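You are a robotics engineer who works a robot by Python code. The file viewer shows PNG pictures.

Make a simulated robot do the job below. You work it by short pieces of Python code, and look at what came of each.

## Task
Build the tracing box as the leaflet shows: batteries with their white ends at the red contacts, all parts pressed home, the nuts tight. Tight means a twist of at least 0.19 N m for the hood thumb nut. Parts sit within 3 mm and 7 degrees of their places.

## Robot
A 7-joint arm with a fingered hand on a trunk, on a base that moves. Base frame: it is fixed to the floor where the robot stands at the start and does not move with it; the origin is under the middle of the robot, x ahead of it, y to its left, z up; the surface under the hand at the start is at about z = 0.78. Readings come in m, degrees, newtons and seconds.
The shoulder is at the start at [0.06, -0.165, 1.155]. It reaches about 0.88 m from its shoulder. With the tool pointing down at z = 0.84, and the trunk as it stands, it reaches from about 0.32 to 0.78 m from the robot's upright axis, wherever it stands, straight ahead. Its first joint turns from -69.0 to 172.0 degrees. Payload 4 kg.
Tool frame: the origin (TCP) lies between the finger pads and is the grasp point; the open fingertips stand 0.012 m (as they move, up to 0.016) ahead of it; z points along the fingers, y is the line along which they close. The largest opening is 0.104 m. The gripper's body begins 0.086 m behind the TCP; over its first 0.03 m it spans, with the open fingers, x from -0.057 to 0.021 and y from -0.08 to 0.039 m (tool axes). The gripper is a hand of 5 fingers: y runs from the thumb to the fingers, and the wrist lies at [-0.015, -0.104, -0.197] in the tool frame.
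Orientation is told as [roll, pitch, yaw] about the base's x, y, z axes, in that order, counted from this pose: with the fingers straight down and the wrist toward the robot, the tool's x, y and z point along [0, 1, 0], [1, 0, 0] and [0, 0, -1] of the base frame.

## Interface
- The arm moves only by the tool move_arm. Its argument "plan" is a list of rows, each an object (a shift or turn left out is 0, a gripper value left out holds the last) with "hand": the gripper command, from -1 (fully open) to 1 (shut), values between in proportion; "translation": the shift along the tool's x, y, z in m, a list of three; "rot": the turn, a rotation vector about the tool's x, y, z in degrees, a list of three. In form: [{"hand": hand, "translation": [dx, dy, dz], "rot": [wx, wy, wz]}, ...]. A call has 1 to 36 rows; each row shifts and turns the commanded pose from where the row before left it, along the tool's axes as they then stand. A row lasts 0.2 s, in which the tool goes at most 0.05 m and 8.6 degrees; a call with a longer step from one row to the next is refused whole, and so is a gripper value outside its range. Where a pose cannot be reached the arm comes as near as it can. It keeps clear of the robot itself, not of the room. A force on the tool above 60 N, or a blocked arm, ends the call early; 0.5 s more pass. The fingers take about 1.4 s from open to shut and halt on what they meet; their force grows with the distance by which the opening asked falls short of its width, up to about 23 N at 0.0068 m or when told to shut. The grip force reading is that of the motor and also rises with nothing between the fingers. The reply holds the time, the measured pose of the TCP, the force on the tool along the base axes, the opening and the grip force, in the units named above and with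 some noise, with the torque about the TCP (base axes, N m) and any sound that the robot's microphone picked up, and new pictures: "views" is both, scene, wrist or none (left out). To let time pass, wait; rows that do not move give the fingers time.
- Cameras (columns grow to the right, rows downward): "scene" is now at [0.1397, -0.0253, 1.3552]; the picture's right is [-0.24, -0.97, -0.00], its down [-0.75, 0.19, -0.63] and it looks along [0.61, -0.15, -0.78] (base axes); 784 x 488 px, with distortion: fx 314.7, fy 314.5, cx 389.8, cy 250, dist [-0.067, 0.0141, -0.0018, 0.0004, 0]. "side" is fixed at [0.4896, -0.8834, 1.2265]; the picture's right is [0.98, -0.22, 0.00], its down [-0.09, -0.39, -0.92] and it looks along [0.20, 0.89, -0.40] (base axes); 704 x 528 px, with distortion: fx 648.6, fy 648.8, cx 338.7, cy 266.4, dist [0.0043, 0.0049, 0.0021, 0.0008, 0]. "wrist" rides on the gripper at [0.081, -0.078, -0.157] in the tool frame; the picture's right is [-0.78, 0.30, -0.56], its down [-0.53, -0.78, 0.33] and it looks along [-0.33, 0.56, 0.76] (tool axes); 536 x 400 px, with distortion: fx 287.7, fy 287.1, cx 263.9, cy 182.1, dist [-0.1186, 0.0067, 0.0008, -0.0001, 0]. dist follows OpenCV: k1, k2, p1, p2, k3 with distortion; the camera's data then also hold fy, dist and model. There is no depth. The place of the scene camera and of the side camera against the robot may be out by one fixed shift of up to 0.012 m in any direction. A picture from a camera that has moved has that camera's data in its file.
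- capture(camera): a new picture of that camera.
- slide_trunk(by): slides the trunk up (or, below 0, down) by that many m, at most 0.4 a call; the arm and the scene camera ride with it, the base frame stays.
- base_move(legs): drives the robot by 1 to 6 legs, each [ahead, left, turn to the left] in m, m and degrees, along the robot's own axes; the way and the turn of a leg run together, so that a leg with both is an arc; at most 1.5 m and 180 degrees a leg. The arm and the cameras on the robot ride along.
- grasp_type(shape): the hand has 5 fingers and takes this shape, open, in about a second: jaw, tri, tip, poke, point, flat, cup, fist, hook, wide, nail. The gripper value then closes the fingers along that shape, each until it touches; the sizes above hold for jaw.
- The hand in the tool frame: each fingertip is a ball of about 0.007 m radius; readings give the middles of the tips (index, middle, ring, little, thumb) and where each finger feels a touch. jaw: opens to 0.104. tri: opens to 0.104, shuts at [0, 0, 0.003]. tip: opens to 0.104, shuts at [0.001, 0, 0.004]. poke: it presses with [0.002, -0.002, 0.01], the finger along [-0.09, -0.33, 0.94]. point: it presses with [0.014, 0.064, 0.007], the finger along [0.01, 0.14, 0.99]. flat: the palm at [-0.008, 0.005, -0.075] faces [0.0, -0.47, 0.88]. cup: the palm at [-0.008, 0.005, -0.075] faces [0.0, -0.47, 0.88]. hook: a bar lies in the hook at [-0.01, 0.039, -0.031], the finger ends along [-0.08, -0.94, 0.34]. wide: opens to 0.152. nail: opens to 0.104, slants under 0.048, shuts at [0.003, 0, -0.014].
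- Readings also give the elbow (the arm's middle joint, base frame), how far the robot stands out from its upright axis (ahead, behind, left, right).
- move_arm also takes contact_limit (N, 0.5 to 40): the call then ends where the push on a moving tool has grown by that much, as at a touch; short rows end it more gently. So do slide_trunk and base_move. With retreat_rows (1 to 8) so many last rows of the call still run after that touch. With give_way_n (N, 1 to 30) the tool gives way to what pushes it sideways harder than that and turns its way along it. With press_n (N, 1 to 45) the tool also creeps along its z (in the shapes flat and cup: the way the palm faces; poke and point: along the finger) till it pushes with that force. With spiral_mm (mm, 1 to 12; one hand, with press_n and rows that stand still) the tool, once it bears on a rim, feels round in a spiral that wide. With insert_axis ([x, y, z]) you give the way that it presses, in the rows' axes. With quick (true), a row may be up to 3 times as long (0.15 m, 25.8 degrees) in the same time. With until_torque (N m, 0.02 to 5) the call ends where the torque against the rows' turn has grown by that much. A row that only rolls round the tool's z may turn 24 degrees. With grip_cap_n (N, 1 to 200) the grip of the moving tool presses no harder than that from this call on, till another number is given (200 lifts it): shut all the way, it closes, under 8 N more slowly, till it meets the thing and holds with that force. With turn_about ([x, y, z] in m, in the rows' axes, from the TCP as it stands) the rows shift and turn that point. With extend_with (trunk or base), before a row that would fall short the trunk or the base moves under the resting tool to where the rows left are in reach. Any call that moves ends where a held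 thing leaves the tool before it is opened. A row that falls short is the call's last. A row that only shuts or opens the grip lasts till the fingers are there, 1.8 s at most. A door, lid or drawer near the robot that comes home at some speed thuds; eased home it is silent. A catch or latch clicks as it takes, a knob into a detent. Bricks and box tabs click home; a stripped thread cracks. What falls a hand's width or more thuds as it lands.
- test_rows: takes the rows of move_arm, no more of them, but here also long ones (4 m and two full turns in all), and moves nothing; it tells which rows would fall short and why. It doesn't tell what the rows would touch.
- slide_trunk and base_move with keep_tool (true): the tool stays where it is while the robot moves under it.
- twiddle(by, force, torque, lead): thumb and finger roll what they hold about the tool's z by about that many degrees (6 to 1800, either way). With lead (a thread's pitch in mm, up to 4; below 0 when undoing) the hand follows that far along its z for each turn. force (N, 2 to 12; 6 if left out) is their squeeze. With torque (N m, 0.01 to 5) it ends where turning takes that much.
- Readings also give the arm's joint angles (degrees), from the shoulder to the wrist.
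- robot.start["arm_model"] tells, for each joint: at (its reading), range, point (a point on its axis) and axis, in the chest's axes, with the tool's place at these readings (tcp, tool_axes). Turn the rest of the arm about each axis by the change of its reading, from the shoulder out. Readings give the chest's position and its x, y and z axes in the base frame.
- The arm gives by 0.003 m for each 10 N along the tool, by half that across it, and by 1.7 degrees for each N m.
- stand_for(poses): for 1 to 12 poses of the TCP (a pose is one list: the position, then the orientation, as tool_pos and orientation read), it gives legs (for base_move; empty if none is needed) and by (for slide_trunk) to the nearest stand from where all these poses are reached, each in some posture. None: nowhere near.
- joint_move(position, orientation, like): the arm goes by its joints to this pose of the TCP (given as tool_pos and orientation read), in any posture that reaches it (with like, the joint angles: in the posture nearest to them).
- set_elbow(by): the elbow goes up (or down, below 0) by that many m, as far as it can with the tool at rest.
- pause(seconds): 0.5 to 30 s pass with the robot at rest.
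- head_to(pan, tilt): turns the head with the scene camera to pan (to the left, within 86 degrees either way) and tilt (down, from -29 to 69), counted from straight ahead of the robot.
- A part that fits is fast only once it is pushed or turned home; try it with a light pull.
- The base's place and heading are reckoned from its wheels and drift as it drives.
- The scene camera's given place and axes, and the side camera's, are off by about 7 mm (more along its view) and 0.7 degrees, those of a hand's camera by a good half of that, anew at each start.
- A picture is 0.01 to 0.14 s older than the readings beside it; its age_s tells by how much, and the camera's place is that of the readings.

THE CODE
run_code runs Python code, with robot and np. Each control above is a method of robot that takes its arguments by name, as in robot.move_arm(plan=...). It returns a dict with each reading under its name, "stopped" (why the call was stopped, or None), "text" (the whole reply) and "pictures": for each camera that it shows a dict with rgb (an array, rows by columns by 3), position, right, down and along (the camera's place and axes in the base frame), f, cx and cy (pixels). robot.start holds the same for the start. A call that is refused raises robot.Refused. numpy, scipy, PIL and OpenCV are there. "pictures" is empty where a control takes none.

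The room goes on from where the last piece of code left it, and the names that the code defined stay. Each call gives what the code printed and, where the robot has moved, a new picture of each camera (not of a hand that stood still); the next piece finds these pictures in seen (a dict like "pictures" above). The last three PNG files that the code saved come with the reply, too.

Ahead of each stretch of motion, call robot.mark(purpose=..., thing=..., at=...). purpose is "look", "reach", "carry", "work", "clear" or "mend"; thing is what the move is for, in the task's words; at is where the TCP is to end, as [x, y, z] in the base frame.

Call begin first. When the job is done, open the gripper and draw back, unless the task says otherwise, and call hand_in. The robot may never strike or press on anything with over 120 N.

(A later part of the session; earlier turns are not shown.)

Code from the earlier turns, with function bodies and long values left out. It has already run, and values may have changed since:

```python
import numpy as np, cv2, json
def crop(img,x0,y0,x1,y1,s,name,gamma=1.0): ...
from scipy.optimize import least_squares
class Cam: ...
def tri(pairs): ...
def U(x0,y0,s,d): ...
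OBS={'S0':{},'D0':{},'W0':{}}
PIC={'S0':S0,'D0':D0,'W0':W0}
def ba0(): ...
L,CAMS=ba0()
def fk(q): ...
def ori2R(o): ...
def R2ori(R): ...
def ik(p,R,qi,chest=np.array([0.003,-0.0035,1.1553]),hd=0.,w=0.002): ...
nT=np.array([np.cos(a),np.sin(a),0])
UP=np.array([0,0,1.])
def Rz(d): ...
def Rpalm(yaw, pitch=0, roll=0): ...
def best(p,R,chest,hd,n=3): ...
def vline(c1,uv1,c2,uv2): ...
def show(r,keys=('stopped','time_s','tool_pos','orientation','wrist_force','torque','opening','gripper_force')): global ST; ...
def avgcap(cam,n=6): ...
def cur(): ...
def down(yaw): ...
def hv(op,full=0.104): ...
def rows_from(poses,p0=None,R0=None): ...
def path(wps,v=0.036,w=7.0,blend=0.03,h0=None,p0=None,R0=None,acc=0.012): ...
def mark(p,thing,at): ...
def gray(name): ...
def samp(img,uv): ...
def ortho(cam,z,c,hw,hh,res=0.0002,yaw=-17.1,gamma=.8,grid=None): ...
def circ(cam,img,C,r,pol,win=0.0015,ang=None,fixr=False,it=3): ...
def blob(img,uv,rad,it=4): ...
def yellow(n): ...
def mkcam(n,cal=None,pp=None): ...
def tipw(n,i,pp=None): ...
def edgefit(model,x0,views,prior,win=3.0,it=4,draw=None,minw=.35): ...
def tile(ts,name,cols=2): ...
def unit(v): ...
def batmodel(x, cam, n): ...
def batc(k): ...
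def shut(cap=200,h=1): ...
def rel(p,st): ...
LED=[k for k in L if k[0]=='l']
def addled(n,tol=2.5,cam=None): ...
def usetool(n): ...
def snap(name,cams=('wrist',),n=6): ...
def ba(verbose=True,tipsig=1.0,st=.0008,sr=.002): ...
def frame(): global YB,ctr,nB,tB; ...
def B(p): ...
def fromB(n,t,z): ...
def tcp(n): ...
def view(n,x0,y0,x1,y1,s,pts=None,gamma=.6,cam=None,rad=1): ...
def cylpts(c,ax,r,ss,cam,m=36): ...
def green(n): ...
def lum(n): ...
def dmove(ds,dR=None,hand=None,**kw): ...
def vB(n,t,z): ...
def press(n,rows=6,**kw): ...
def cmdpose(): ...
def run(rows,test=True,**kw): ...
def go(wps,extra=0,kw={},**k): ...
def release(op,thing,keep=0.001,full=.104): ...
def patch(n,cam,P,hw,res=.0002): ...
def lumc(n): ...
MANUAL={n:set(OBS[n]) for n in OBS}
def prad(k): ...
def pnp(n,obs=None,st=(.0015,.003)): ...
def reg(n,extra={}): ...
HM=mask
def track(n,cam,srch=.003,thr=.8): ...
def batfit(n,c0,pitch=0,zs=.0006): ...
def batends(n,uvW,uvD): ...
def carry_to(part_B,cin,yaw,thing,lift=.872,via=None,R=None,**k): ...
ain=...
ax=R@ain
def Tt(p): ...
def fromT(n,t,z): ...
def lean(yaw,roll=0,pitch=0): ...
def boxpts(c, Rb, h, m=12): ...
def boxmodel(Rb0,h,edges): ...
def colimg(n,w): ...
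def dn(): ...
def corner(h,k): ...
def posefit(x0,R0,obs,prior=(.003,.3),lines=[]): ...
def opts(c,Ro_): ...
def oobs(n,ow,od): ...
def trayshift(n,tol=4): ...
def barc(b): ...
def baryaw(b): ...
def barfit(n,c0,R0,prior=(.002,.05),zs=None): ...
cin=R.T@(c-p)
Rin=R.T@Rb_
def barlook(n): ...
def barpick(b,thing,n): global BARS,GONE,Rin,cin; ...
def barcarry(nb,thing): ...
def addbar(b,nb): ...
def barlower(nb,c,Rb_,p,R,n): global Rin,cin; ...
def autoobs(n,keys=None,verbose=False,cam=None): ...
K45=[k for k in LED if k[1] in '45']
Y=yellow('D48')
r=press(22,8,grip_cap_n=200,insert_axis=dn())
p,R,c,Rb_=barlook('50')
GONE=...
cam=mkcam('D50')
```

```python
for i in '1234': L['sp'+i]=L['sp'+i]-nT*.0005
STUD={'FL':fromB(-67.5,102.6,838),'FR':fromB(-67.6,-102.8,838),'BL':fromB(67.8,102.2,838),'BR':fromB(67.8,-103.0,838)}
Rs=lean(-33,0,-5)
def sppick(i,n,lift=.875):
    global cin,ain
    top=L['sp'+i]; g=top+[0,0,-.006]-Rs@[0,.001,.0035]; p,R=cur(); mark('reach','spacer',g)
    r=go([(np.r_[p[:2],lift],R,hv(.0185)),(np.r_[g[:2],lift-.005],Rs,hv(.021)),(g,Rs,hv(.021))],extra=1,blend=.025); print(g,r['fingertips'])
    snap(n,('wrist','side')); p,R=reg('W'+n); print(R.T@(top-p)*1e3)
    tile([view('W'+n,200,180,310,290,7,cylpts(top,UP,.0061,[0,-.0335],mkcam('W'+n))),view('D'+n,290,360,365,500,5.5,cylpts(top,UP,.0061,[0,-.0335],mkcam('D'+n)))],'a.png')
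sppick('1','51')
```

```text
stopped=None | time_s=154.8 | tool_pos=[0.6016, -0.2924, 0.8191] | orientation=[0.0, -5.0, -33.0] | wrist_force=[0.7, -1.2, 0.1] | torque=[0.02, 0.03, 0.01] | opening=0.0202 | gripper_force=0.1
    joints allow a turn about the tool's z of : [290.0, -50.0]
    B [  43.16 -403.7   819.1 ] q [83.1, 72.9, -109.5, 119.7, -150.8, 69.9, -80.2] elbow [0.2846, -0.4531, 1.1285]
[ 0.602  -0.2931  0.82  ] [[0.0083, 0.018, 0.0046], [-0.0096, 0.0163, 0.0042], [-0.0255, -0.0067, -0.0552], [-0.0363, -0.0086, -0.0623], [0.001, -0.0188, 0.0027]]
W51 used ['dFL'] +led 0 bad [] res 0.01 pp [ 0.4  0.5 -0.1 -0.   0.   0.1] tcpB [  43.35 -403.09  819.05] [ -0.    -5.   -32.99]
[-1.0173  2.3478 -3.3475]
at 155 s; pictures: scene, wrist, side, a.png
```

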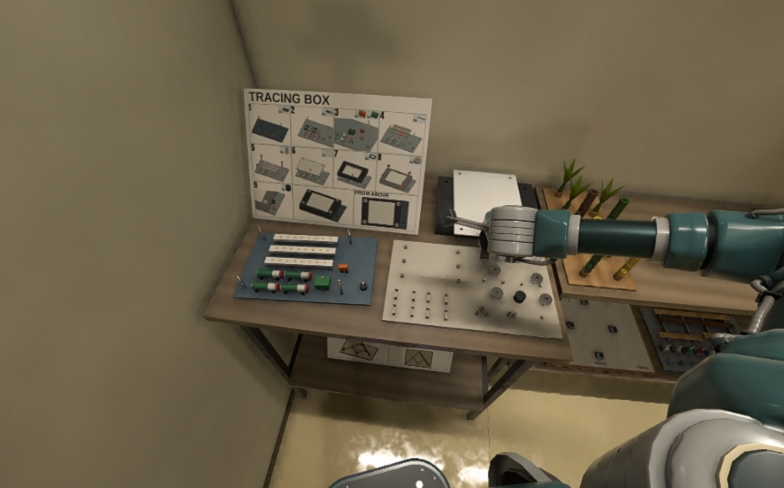

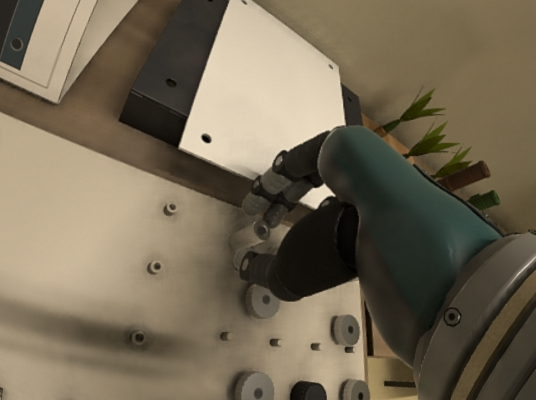

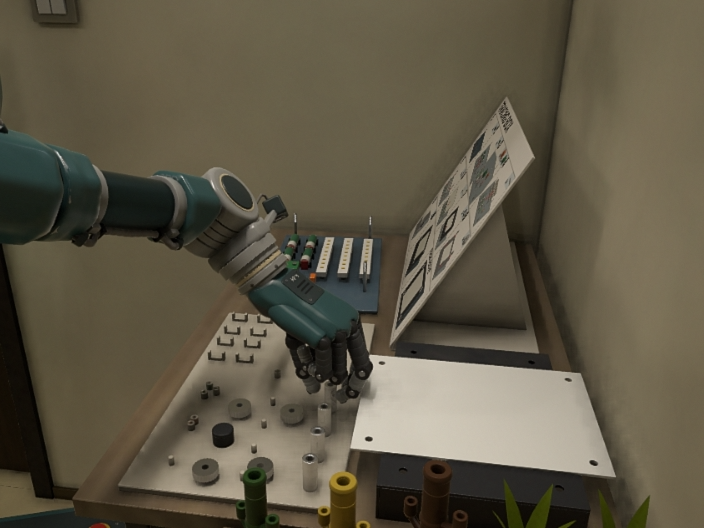

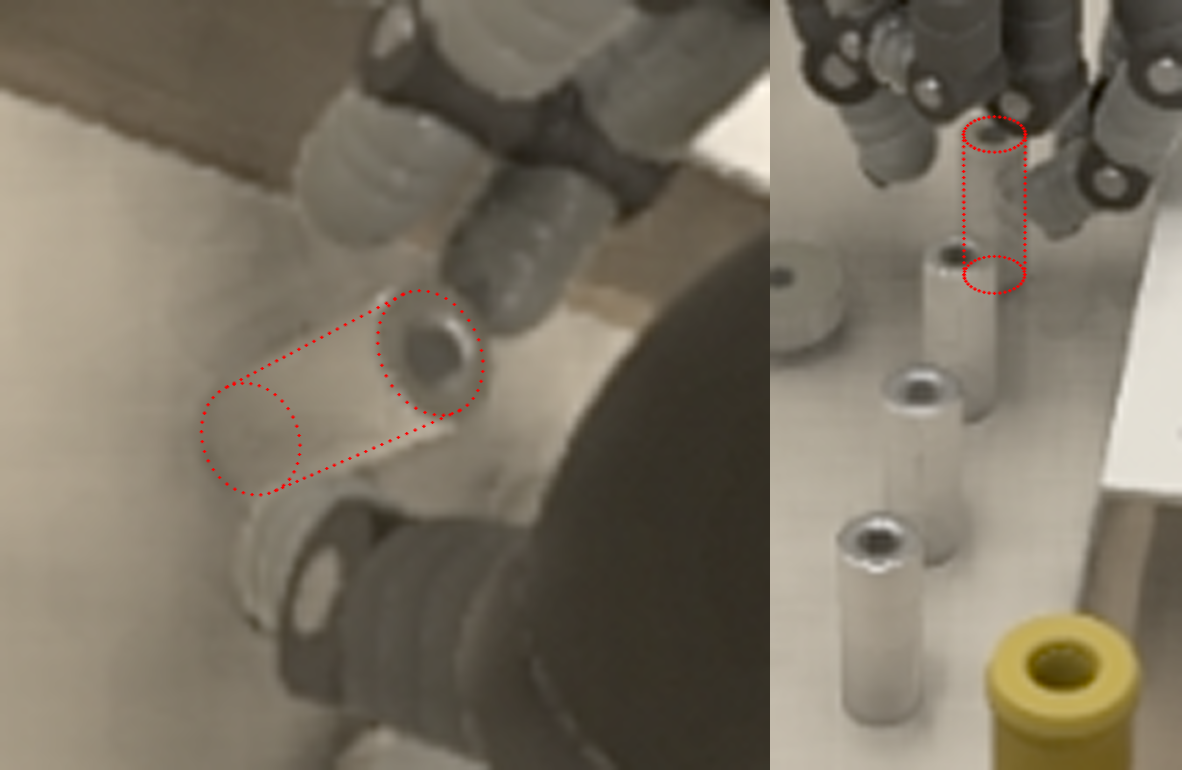

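```python
def spgrip(i,n):
    global cin,ain
    r=shut(10); print(r['fingertips']); snap(n); p,R=reg('W'+n); top=L['sp'+i]; cin=R.T@(top-p); ain=R.T@UP; print(cin*1e3)
    tile([view('W'+n,200,180,310,290,7,cylpts(top,UP,.0061,[0,-.0335],mkcam('W'+n)))],'b.png')
def spcarry(k,yaw,n):
    Rb=lean(yaw,0,-5); tg=STUD[k]+[0,0,.0335+.005]-Rb@cin; p0,R0,_=cmdpose(); mark('carry','spacer',tg-[0,0,.055])
    go([(p0+[0,0,.018],R0),(np.r_[p0[:2],.895],R0),(np.r_[tg[:2],.895],Rb),(tg,Rb)],extra=1,blend=.025,acc=.01); splook(k,n)
def splook(k,n,extra={}):
    global c,ax,p,R
    if 'W'+n not in PIC: snap(n,('wrist','side'))
    p,R=reg('W'+n,extra); c=p+R@cin; ax=R@ain; print(ST['fingertips'],'top',B(c),'bottom',B(c-ax*.0335),'stud',B(STUD[k])); spdraw(k,n)
def spdraw(k,n):
    u,v=mkcam('D'+n).proj(STUD[k])[0].astype(int); P=lambda cam:np.vstack([cylpts(c,ax,.0061,[0,-.0335],cam,24),cylpts(STUD[k],UP,.0022,[0,-.0001],cam,10)])
    global DW; DW=(u-16,v-34,u+16,v+10)
    tile([view('W'+n,205,205,285,275,9,P(mkcam('W'+n))),view('D'+n,*DW,14,P(mkcam('D'+n))),view('W'+n,205,205,285,275,9),view('D'+n,*DW,14)],'a.png')
spgrip('1','52'); spcarry('BL',10,'53')
```

```text
stopped=None | time_s=155.9 | tool_pos=[0.6014, -0.2925, 0.8191] | orientation=[0.1, -5.0, -33.1] | wrist_force=[0.1, -0.5, 0.1] | torque=[-0.01, -0.02, 0.0] | opening=0.0056 | gripper_force=6.7
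    mean force : [0.38, 0.01, 0.09]
    touch : [[0.0056, 0.0054, 0.004], [-0.0042, 0.0077, 0.004], None, None, [-0.0002, -0.0057, 0.0027]]
    joints allow a turn about the tool's z of : [290.0, -50.0]
   tips [0.0087, 0.008, 0.0036] [-0.0003, -0.0117, 0.0029]
[[0.0087, 0.008, 0.0036], [-0.0085, 0.0099, 0.0039], [-0.024, -0.0069, -0.0568], [-0.0359, -0.0083, -0.0622], [-0.0003, -0.0117, 0.0029]]
W52 used ['dFL'] +led 0 bad [] res 0.01 pp [ 0.5  0.7 -0.1 -0.   0.   0.1] tcpB [  43.23 -403.03  819.01] [  0.1   -5.   -33.09]
[-1.0309  2.4864 -3.3717]
stopped=None | time_s=160.4 | tool_pos=[0.7747, 0.1836, 0.8718] | orientation=[0.0, -5.1, 9.8] | wrist_force=[-0.3, -0.8, -0.6] | torque=[0.02, 0.02, -0.01] | opening=0.0031 | gripper_force=6.6
    touch : [[0.0049, 0.0045, 0.0037], [-0.0055, 0.0074, 0.0036], None, None, [-0.0007, -0.0051, 0.0033]]
    joints allow a turn about the tool's z of : [60.0, -40.0]
    B [ 67.61 102.21 871.8 ] q [85.8, 3.1, -100.4, 69.1, -130.9, 59.3, -108.2] elbow [0.5076, -0.1296, 1.1249]
W53 used ['tFL'] +led 14 bad [] res 0.2 pp [-1.3  0.5  0.1  0.6  1.6 -0.4] tcpB [ 66.2  102.28 871.86] [ 0.05 -5.02  9.77]
[[0.0087, 0.008, 0.0036], [-0.008, 0.0101, 0.0051], [-0.0251, -0.0032, -0.0663], [-0.0373, -0.0055, -0.0702], [0.0, -0.0106, 0.0036]] top [ 68.62 102.35 875.43] bottom [ 68.64 102.33 841.93] stud [ 67.8 102.2 838. ]
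at 160 s; pictures: scene, wrist, side, b.png, a.png
```

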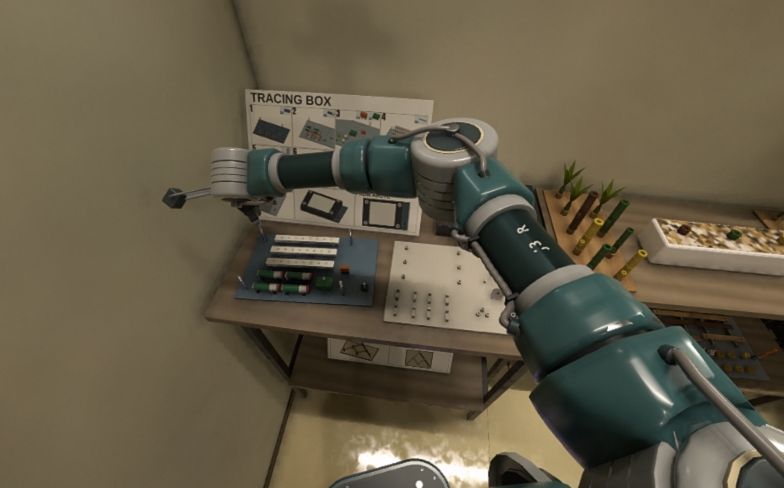

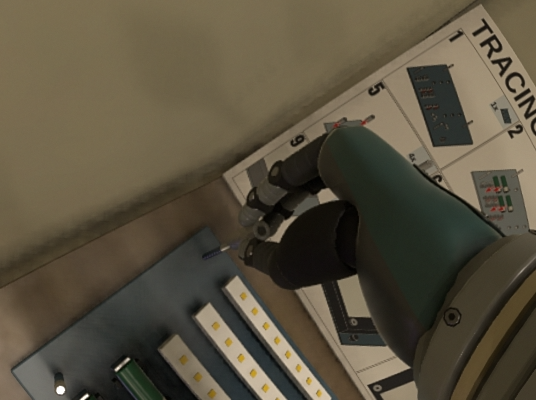

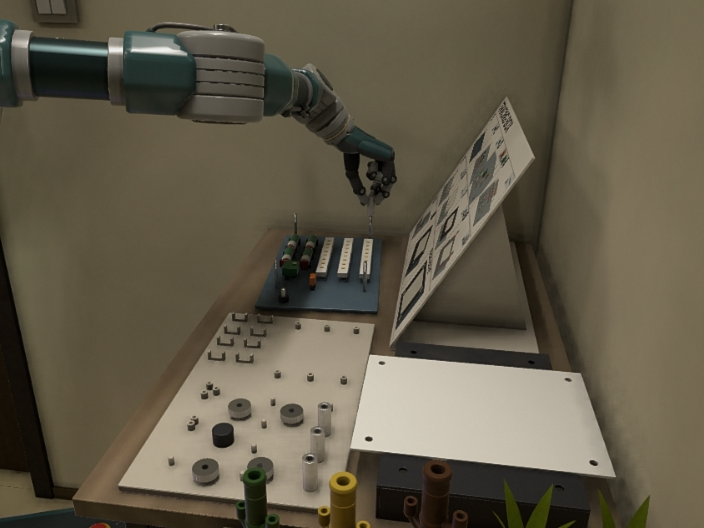

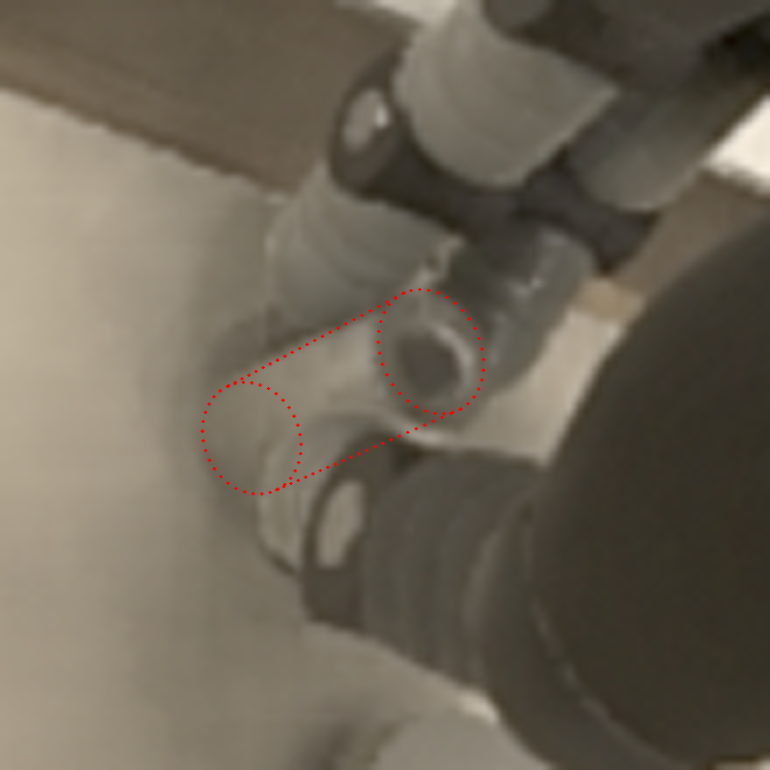

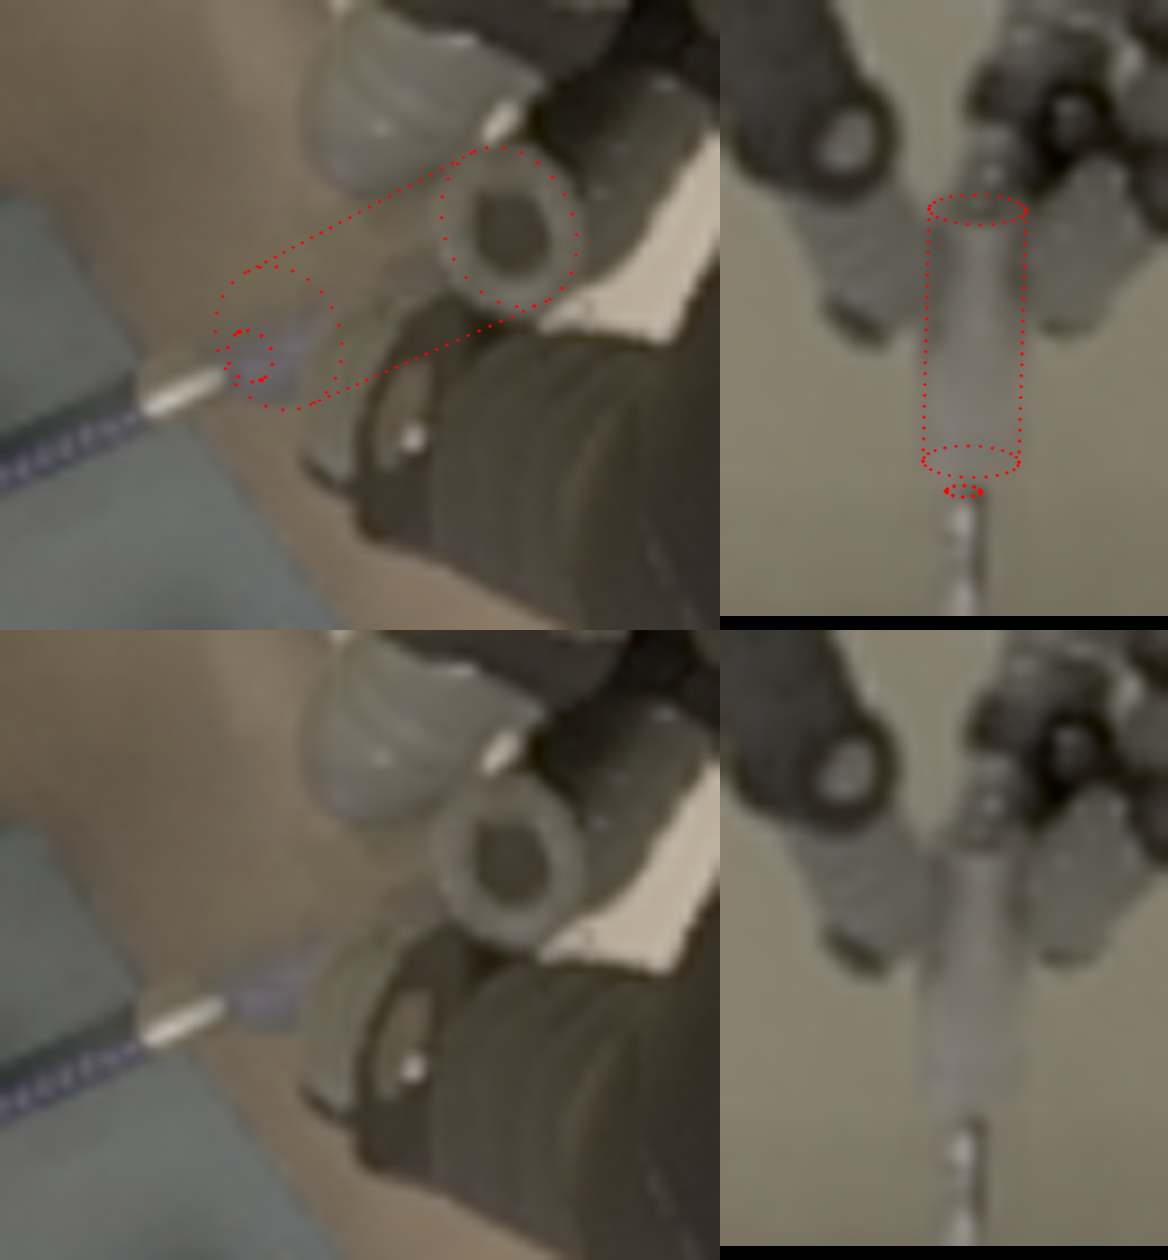

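```python
def splower(k,d,n):
    r=dmove([vB(d[0],d[1],-1.5)]+[vB(0,0,-2)]*3+[vB(0,0,-5)]*9+[vB(0,0,-2)]*3,contact_limit=2.5)
    snap(n,('wrist','side')); p,R=reg('W'+n); print('top now',B(p+R@cin))
    u,v=mkcam('D'+n).proj(STUD[k])[0].astype(int); tile([view('W'+n,205,205,285,275,9),view('D'+n,u-18,v-20,u+18,v+35,11)],'a.png'); return (p+R@cin)[2]
splower('BL',(-.6,0),'54')
```

```text
stopped=stopped in row 16: the force on the tool changed by as much as was asked; the commanded pose now lies on the row's line, as far along as the tool got | time_s=164.2 | tool_pos=[0.7733, 0.1848, 0.8186] | orientation=[0.0, -5.1, 9.8] | wrist_force=[0.0, -0.2, 2.6] | torque=[0.04, 0.02, 0.0] | opening=0.0051 | gripper_force=8.4
    touch : [[0.0049, 0.0059, 0.0036], [-0.0055, 0.0067, 0.004], None, None, [0.0005, -0.0054, 0.0028]]
    joints allow a turn about the tool's z of : [60.0, -40.0]
    stopped in row 16 : the force on the tool changed by as much as was asked; the commanded pose now lies on the row's line, as far along as the tool got
    B [ 65.92 102.94 818.6 ] tips [0.0087, 0.008, 0.0036] [0.0, -0.0106, 0.0036]
W54 used [] +led 11 bad [] res 0.23 pp [ 0.5 -1.  -1.1  0.8  1.7 -5.4] tcpB [ 66.67 102.16 817.51] [ 0.06 -5.01  9.48]
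top now [ 69.09 102.22 821.09]
at 164 s; pictures: scene, wrist, side, a.png
```

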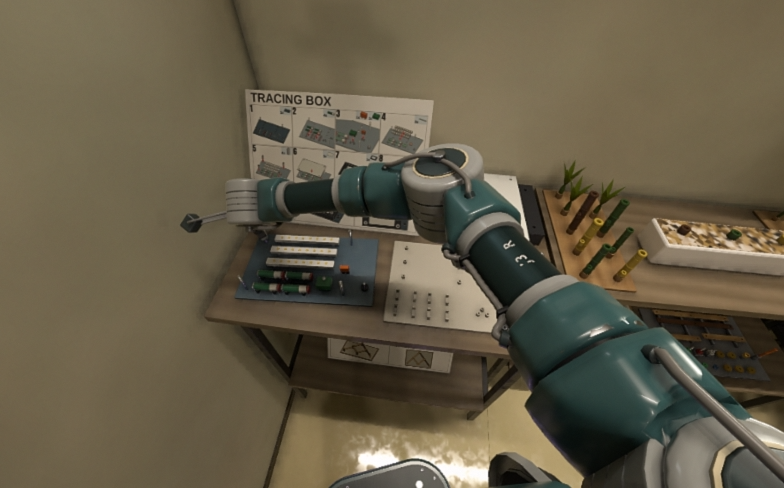

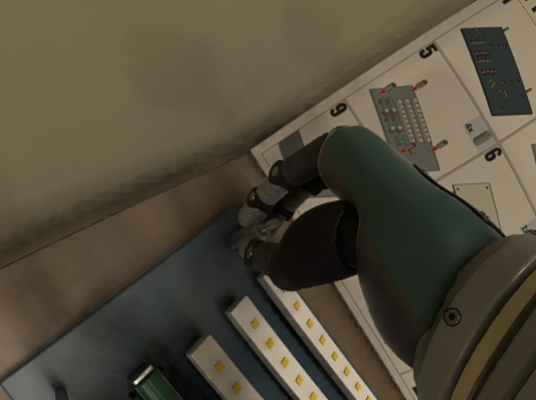

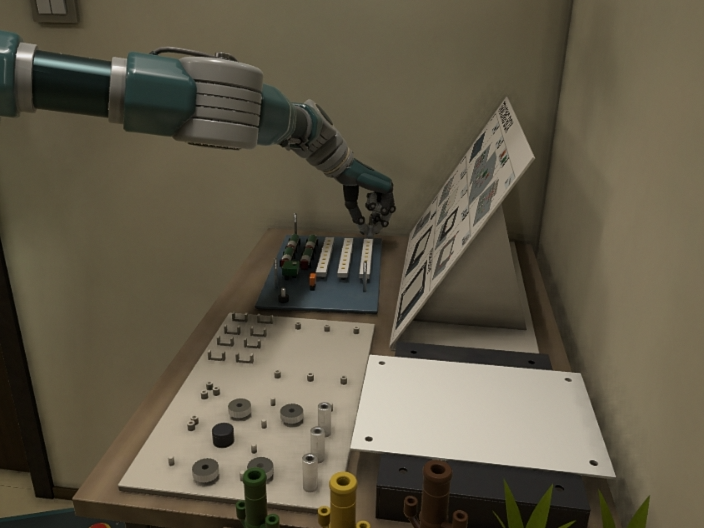

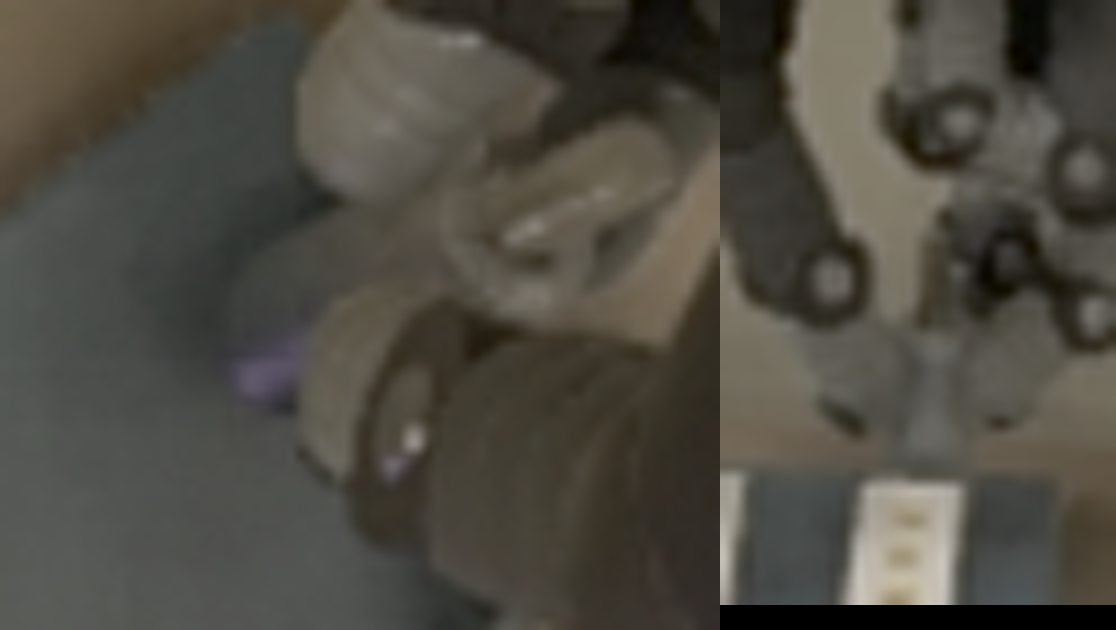

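```python
release(.021,'spacer',keep=0)
def sppick(i,lift=.885):
    top=L['sp'+i]; g=top+[0,0,-.006]-Rs@[0,.0005,.0035]; p,R=cur(); mark('reach','spacer',g)
    r=go([(np.r_[p[:2],lift],R),(np.r_[g[:2],lift-.01],Rs),(g,Rs)],extra=1,blend=.025); print(g,r['fingertips'])
sppick('2'); spgrip('2','55'); spcarry('FL',10,'56')
```

```text
stopped=None | time_s=165.8 | tool_pos=[0.7731, 0.1848, 0.8191] | orientation=[0.0, -5.1, 9.8] | wrist_force=[0.1, 0.3, 0.2] | torque=[-0.01, 0.01, -0.03] | opening=0.0206 | gripper_force=0.1
    joints allow a turn about the tool's z of : [60.0, -40.0]
    B [ 65.73 102.88 819.1 ] q [81.0, 1.8, -103.1, 65.5, -135.1, 55.2, -105.7] elbow [0.5064, -0.1203, 1.0948]
    tips [0.0095, 0.017, 0.0037] [-0.0005, -0.0174, 0.0038]
stopped=None | time_s=170.7 | tool_pos=[0.5891, -0.3332, 0.8216] | orientation=[0.0, -5.1, -32.8] | wrist_force=[-0.4, 0.5, 0.1] | torque=[-0.01, 0.03, -0.02] | opening=0.0207 | gripper_force=0.0
    joints allow a turn about the tool's z of : [290.0, -40.0]
    B [  43.3  -446.37  821.6 ] q [83.7, 79.2, -111.0, 119.0, -151.7, 63.9, -84.0] elbow [0.2502, -0.46, 1.138]
[ 0.588  -0.3304  0.8199] [[0.0095, 0.017, 0.0037], [-0.0093, 0.0176, 0.0036], [-0.0243, -0.0074, -0.055], [-0.0375, -0.0081, -0.0611], [-0.0005, -0.0174, 0.0038]]
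stopped=None | time_s=171.8 | tool_pos=[0.5892, -0.3328, 0.8212] | orientation=[0.0, -5.1, -32.7] | wrist_force=[-1.9, 0.3, -0.1] | torque=[0.0, -0.01, -0.02] | opening=0.0066 | gripper_force=9.6
    mean force : [-0.34, 0.03, 0.22]
    touch : [[0.0053, 0.0053, 0.0037], [-0.0047, 0.0062, 0.0025], None, None, [-0.0001, -0.0057, 0.0033]]
    joints allow a turn about the tool's z of : [290.0, -40.0]
   tips [0.0089, 0.0095, 0.0049] [-0.0004, -0.0124, 0.0024]
[[0.0089, 0.0095, 0.0049], [-0.0089, 0.0091, 0.0041], [-0.0247, -0.0071, -0.0572], [-0.0357, -0.0083, -0.0624], [-0.0004, -0.0124, 0.0024]]
W55 used ['dFL'] +led 0 bad [] res 0.01 pp [-0.   1.8 -0.5 -0.1  0.1  0.4] tcpB [  42.71 -444.21  820.74] [ -0.01  -5.1  -32.67]
[-0.164  -0.397  -1.7467]
stopped=None | time_s=176.7 | tool_pos=[0.6476, 0.2256, 0.8765] | orientation=[0.2, -5.1, 10.1] | wrist_force=[0.2, 0.5, -0.2] | torque=[0.0, -0.01, 0.01] | opening=0.0062 | gripper_force=10.0
    touch : [[0.0043, 0.0065, 0.0036], [-0.0045, 0.0056, 0.0024], None, None, [-0.0001, -0.0061, 0.0028]]
    joints allow a turn about the tool's z of : [80.0, -60.0]
    B [-66.23 104.71 876.5 ] q [86.2, 2.5, -101.1, 92.1, -137.5, 75.1, -89.5] elbow [0.5083, -0.1278, 1.1263]
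W56 used [] +led 7 bad [] res 0.1 pp [-1.8 -0.3  0.5 -0.2 -0.5  0.9] tcpB [-67.81 103.88 876.97] [ 0.18 -5.13 10.15]
[[0.0089, 0.0095, 0.0049], [-0.0076, 0.009, 0.0049], [-0.0265, -0.0044, -0.0652], [-0.0374, -0.0051, -0.07], [-0.0005, -0.0111, 0.0022]] top [-68.23 103.48 878.67] bottom [-68.26 103.59 845.17] stud [-67.5 102.6 838. ]
at 177 s; pictures: scene, wrist, side, b.png, a.png
```

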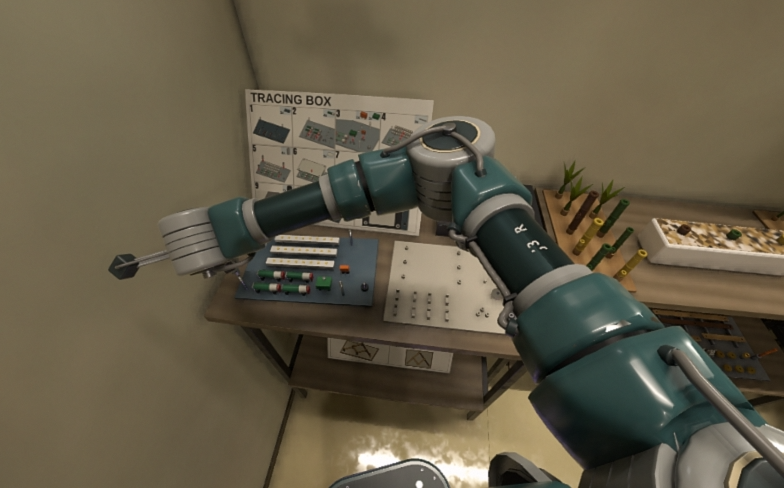

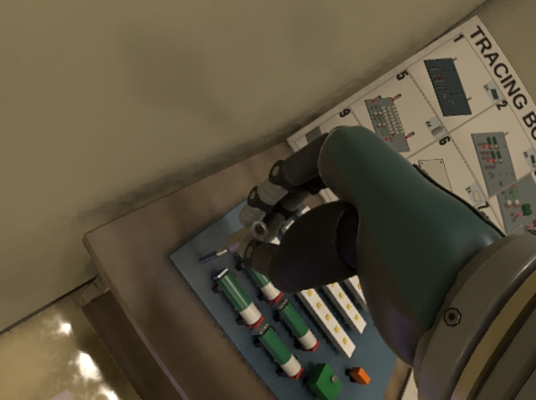

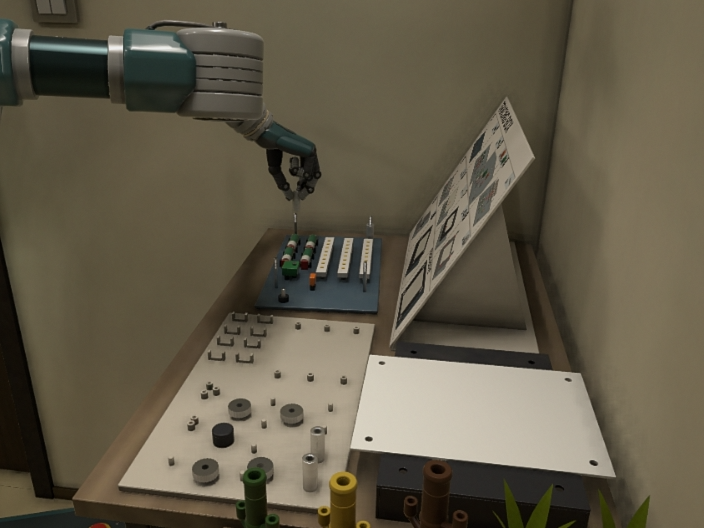

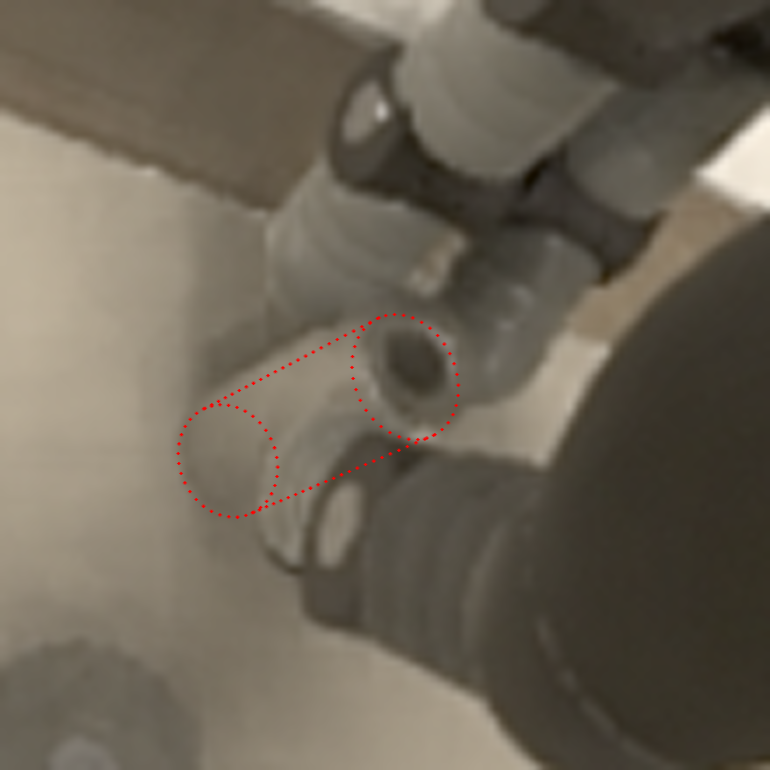

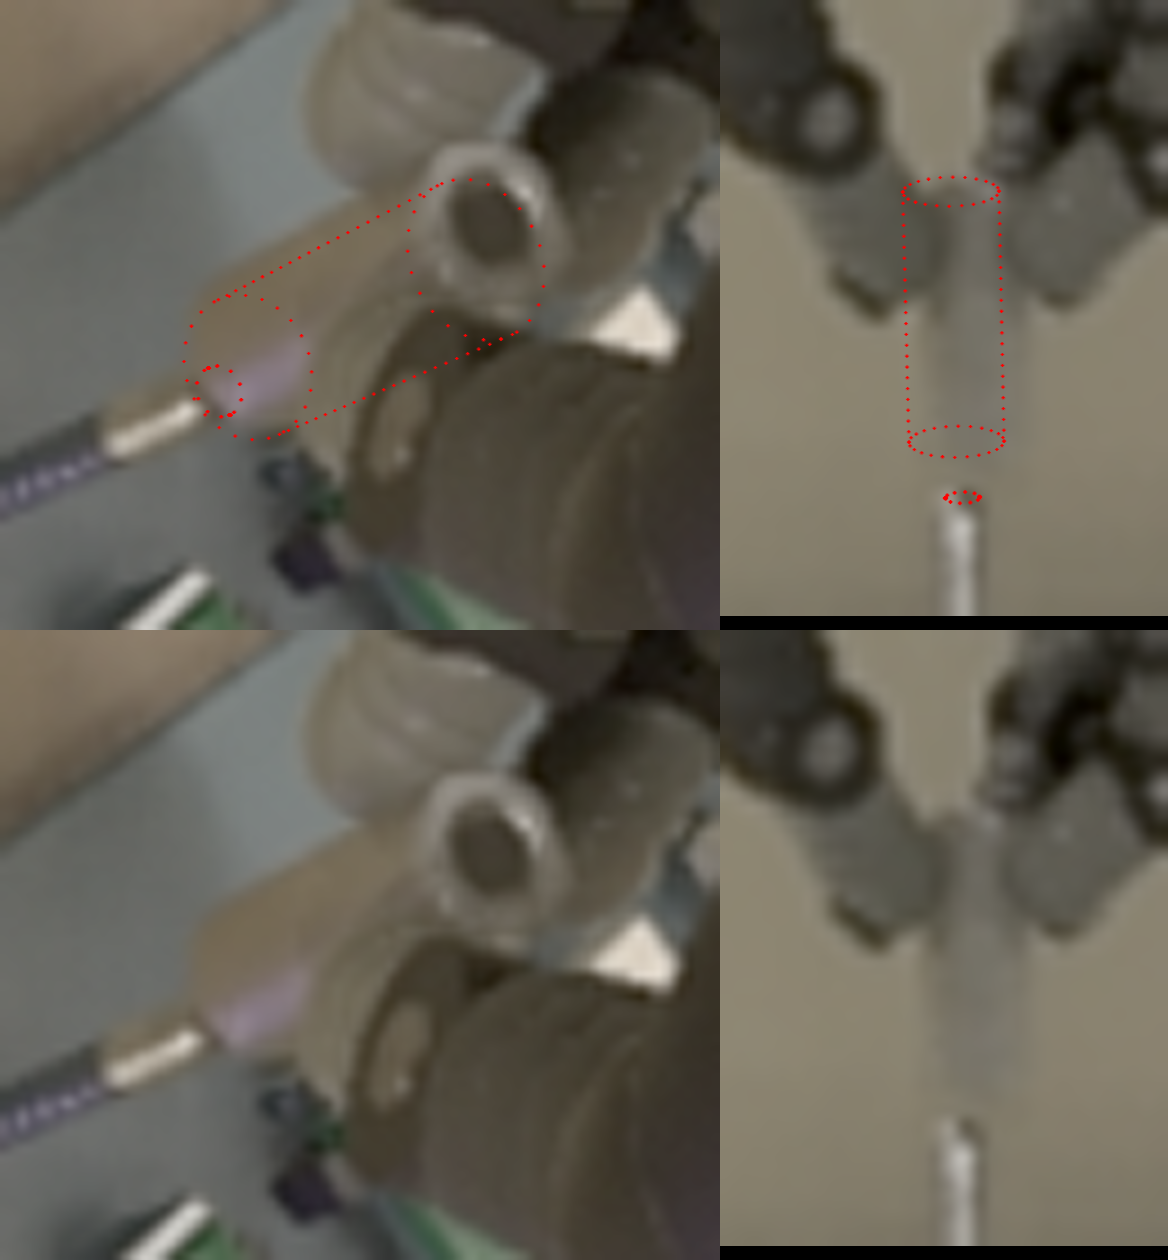

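```python
def spfit(k,n,wt,wb,dt,db):
    global c,ax,cin,ain
    W=U(205,205,9,dict(t=wt,b=wb)); D=U(DW[0],DW[1],14,dict(t=dt,b=db)); T=np.zeros(3); Bo=np.array([0,0,-.0335])
    def f(x):
        a=unit(np.r_[x[3:5],1]); t=x[:3]; b=t-a*.0335
        return np.r_[(mkcam('W'+n).proj(t)[0]-W['t'])/.3,(mkcam('W'+n).proj(b)[0]-W['b'])/.6,(mkcam('D'+n).proj(t)[0]-D['t'])/[.4,1],(mkcam('D'+n).proj(b)[0]-D['b'])/[.3,1],(t-c)/[.003,.003,.0005],x[3:]/.04]
    o=least_squares(f,np.r_[c,0,0],x_scale=[.001]*3+[.02]*2); c=o.x[:3]; ax=unit(np.r_[o.x[3:5],1]); cin=R.T@(c-p); ain=R.T@ax
    print(o.fun[:8].round(1),'top',B(c),'bottom',B(c-ax*.0335),'cin',cin*1e3); spdraw(k,n)
print(mkcam('W56').proj(np.array([STUD['FL']-[0,0,.0492],L['cFL']])))
spfit('FL','56',(490,225),(260,341),(254,200),(260,452))
tile([view('W56',160,230,240,290,10,np.array([STUD['FL']-[0,0,z] for z in np.linspace(0,.0492,8)]+[L['cFL']]))],'b.png')
```

```text
[[202.0306 260.4797]
 [169.9086 255.9896]]
[-0.1  0.2  0.4 -0.3  0.2 -0.7 -0.4 -0.8] top [-65.26 104.62 878.47] bottom [-65.51 104.53 844.97] cin [-0.5141  2.7311 -1.2596]
at 177 s; pictures: a.png, b.png
```

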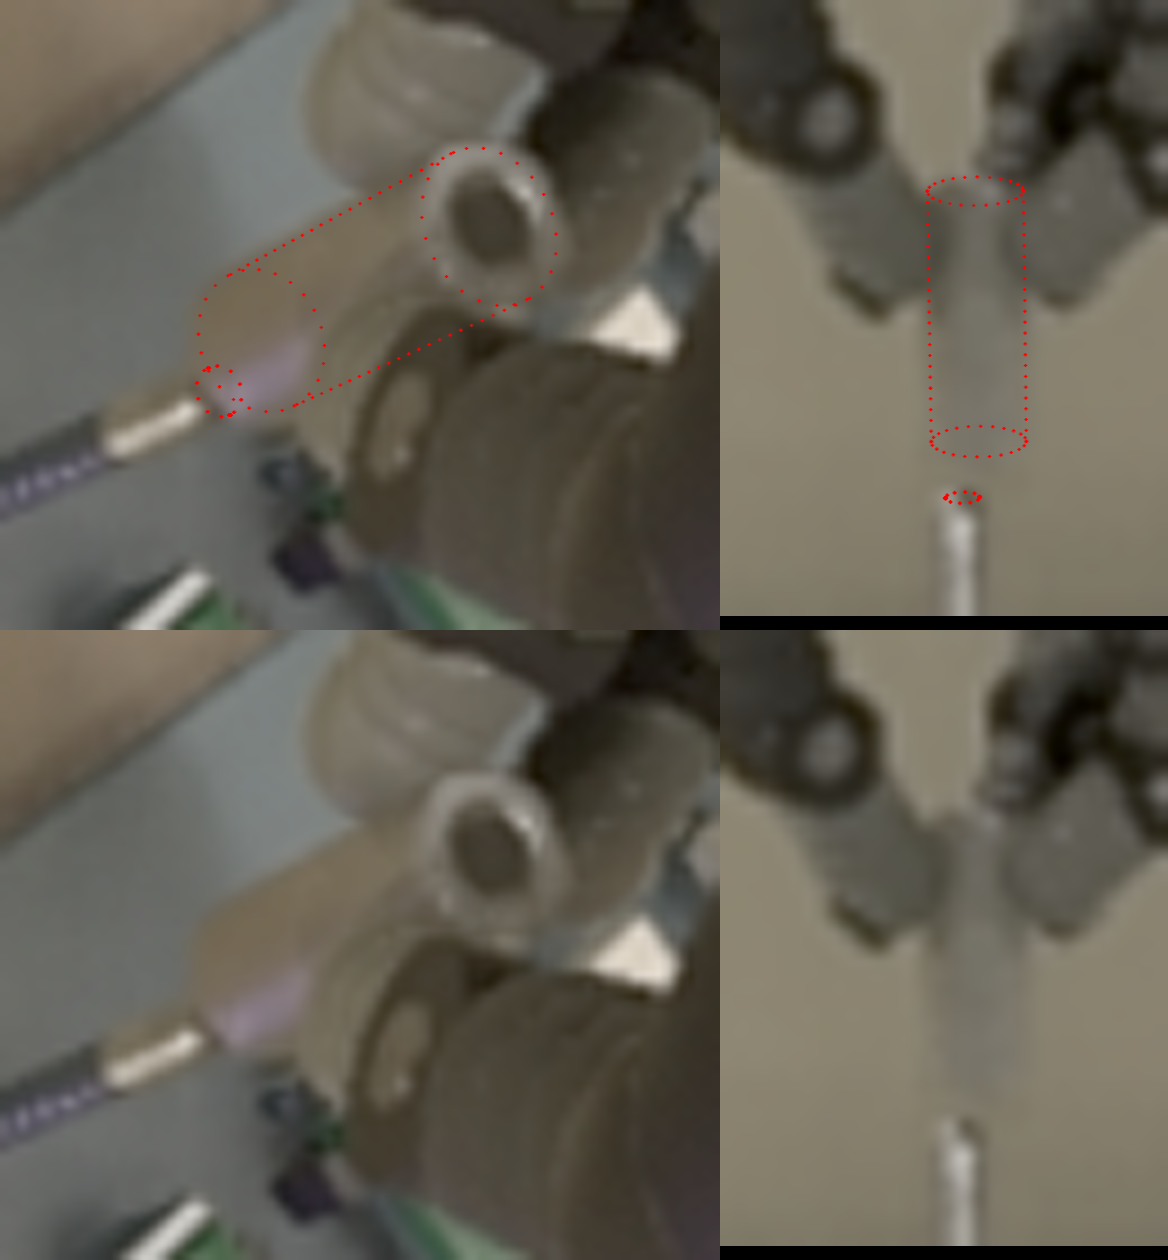

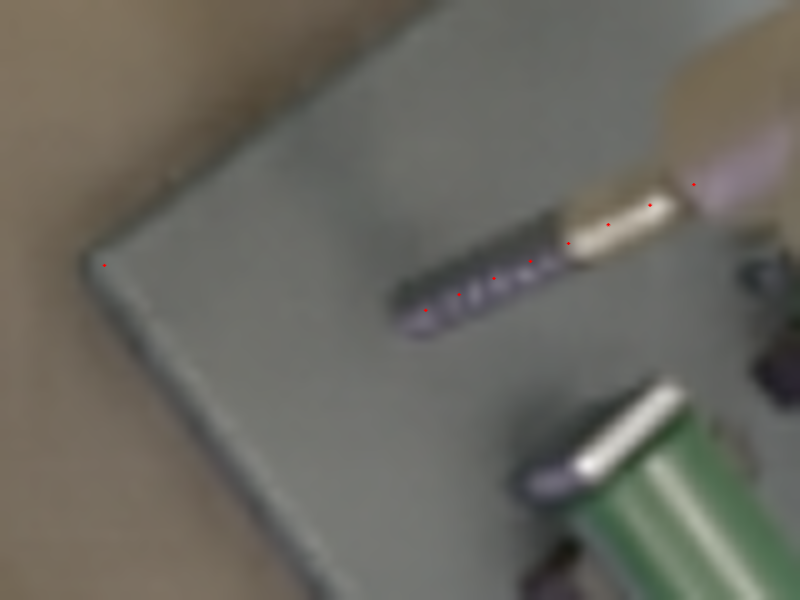

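```python
z=splower('FL',(-2.2,-1.8),'57')
```

```text
stopped=stopped in row 16: the force on the tool changed by as much as was asked; the commanded pose now lies on the row's line, as far along as the tool got | time_s=180.7 | tool_pos=[0.6433, 0.2229, 0.819] | orientation=[0.2, -5.1, 10.1] | wrist_force=[0.0, -0.1, 1.3] | torque=[0.01, 0.0, 0.01] | opening=0.0056 | gripper_force=9.7
    touch : [[0.006, 0.0055, 0.0043], [-0.0063, 0.0056, 0.0032], None, None, [0.0, -0.0048, 0.0024]]
    joints allow a turn about the tool's z of : [80.0, -50.0]
    stopped in row 16 : the force on the tool changed by as much as was asked; the commanded pose now lies on the row's line, as far along as the tool got
    B [-69.53 100.86 819.  ] tips [0.0089, 0.0095, 0.0049] [0.0, -0.0107, 0.0038]
Traceback (most recent call last):
  File "code79", line 2, in <module>
    z=splower('FL',(-2.2,-1.8),'57')
  File "code76", line 4, in splower
    snap(n,('wrist','side')); p,R=reg('W'+n); print('top now',B(p+R@cin))
                                  ~~~^^^^^^^
  File "code30", line 39, in reg
    o=track(n,mkcam(n),srch); o.update(extra); CAL['pp'][n],e=pnp(n,o)
                                                              ~~~^^^^^
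  File "code30", line 32, in pnp
    obs=obs or OBS[n]; ks=[k for k in obs if k in L]; X=np.array([L[k] for k in ks]); uv=np.array([obs[k] for k in ks]); x=np.zeros(6)
               ~~~^^^
KeyError: 'W57'
at 181 s; pictures: scene, wrist, side
```

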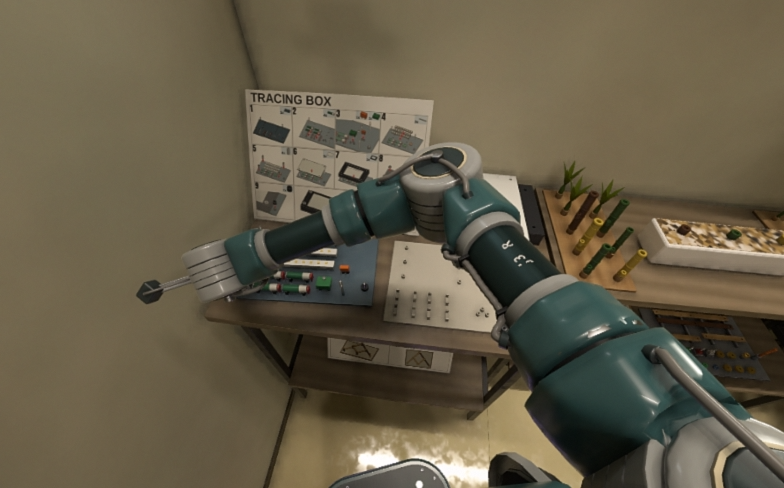

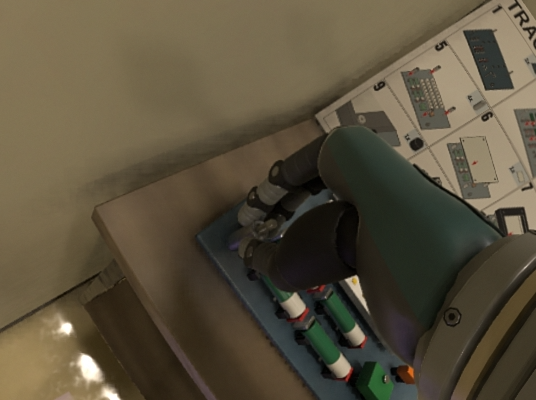

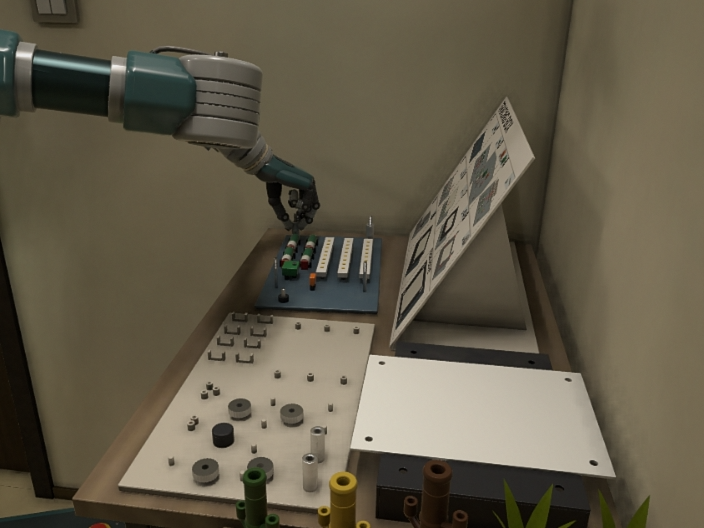

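```python
_pnp=pnp
def pnp(n,obs=None,st=(.0015,.003)):
    if obs is not None and not [k for k in obs if k in L]: return np.zeros(6),0.
    return _pnp(n,obs,st)
release(.021,'spacer',keep=0)
def spgrip(i,n):
    global cin,ain
    r=shut(10); print(r['fingertips']); snap(n); p,R=reg('W'+n); top=L['sp'+i]; cin=R.T@(top-p); ain=R.T@UP; print(cin*1e3); cin[:2]=[-.0007,.0024]
sppick('3'); spgrip('3','58'); spcarry('BR',-25,'59')
```

```text
stopped=None | time_s=182.2 | tool_pos=[0.6433, 0.2228, 0.8186] | orientation=[0.2, -5.1, 10.1] | wrist_force=[0.4, 0.5, -0.2] | torque=[-0.02, 0.0, -0.03] | opening=0.0209 | gripper_force=0.0
    mean force : [-0.04, -0.18, 0.5]
    joints allow a turn about the tool's z of : [80.0, -50.0]
    B [-69.51 100.76 818.6 ] q [81.2, 1.5, -105.4, 89.3, -143.1, 71.7, -86.4] elbow [0.5047, -0.1206, 1.0978]
    tips [0.0085, 0.0178, 0.0039] [0.0007, -0.0189, 0.0024]
stopped=None | time_s=187.5 | tool_pos=[0.5727, -0.3673, 0.8212] | orientation=[0.2, -5.1, -32.9] | wrist_force=[-0.5, -0.5, -0.4] | torque=[-0.04, 0.01, -0.01] | opening=0.0209 | gripper_force=0.1
    joints allow a turn about the tool's z of : [300.0, -40.0]
    B [  37.73 -483.79  821.2 ] q [82.0, 85.3, -109.3, 118.7, -151.5, 59.3, -88.1] elbow [0.2132, -0.4681, 1.1411]
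[ 0.5734 -0.3679  0.8199] [[0.0084, 0.018, 0.0039], [-0.0089, 0.0168, 0.0044], [-0.0243, -0.0064, -0.0564], [-0.0357, -0.0081, -0.0613], [0.0007, -0.0189, 0.0024]]
stopped=None | time_s=188.6 | tool_pos=[0.5727, -0.3675, 0.8215] | orientation=[0.2, -5.0, -33.1] | wrist_force=[-0.5, 0.4, -0.6] | torque=[0.0, -0.01, -0.02] | opening=0.0083 | gripper_force=10.1
    mean force : [0.0, -0.09, 0.1]
    touch : [[0.0053, 0.0047, 0.0037], [-0.0052, 0.0061, 0.0025], None, None, [0.0005, -0.0057, 0.0036]]
    joints allow a turn about the tool's z of : [300.0, -40.0]
   tips [0.0076, 0.0081, 0.0044] [-0.0007, -0.012, 0.0018]
[[0.0076, 0.0081, 0.0044], [-0.0088, 0.0099, 0.003], [-0.024, -0.0076, -0.0575], [-0.0356, -0.0081, -0.0642], [-0.0007, -0.012, 0.0018]]
W58 used ['dFL', 'dFR'] +led 0 bad [] res 0.07 pp [-1.5  1.8  0.4  2.6 -1.  -2.8] tcpB [  35.87 -482.72  821.89] [  0.36  -4.97 -33.28]
[-0.6459  3.7945 -0.2028]
stopped=None | time_s=192.6 | tool_pos=[0.7123, -0.0115, 0.8745] | orientation=[-0.3, -5.1, -25.1] | wrist_force=[-0.3, 0.7, 0.8] | torque=[-0.01, 0.02, 0.04] | opening=0.006 | gripper_force=9.7
    touch : [[0.0052, 0.0052, 0.0045], [-0.0064, 0.0078, 0.0028], None, None, [-0.0003, -0.0047, 0.003]]
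    joints allow a turn about the tool's z of : [270.0, -70.0]
    B [  65.76 -102.62  874.5 ] q [85.8, 26.0, -101.9, 97.9, -137.5, 85.8, -75.4] elbow [0.4834, -0.2615, 1.1381]
W59 used [] +led 18 bad ['l5c'] res 0.13 pp [-0.9  1.1  0.4  1.7  1.6 -1.9] tcpB [  64.63 -101.86  874.9 ] [ -0.25  -4.97 -25.21]
[[0.0092, 0.0067, 0.0036], [-0.0088, 0.0099, 0.003], [-0.0256, -0.0048, -0.0662], [-0.0371, -0.006, -0.0697], [0.0011, -0.0114, 0.0022]] top [  66.88 -102.88  875.31] bottom [  66.84 -103.24  841.81] stud [  67.8 -103.   838. ]
at 193 s; pictures: scene, wrist, side, a.png
```

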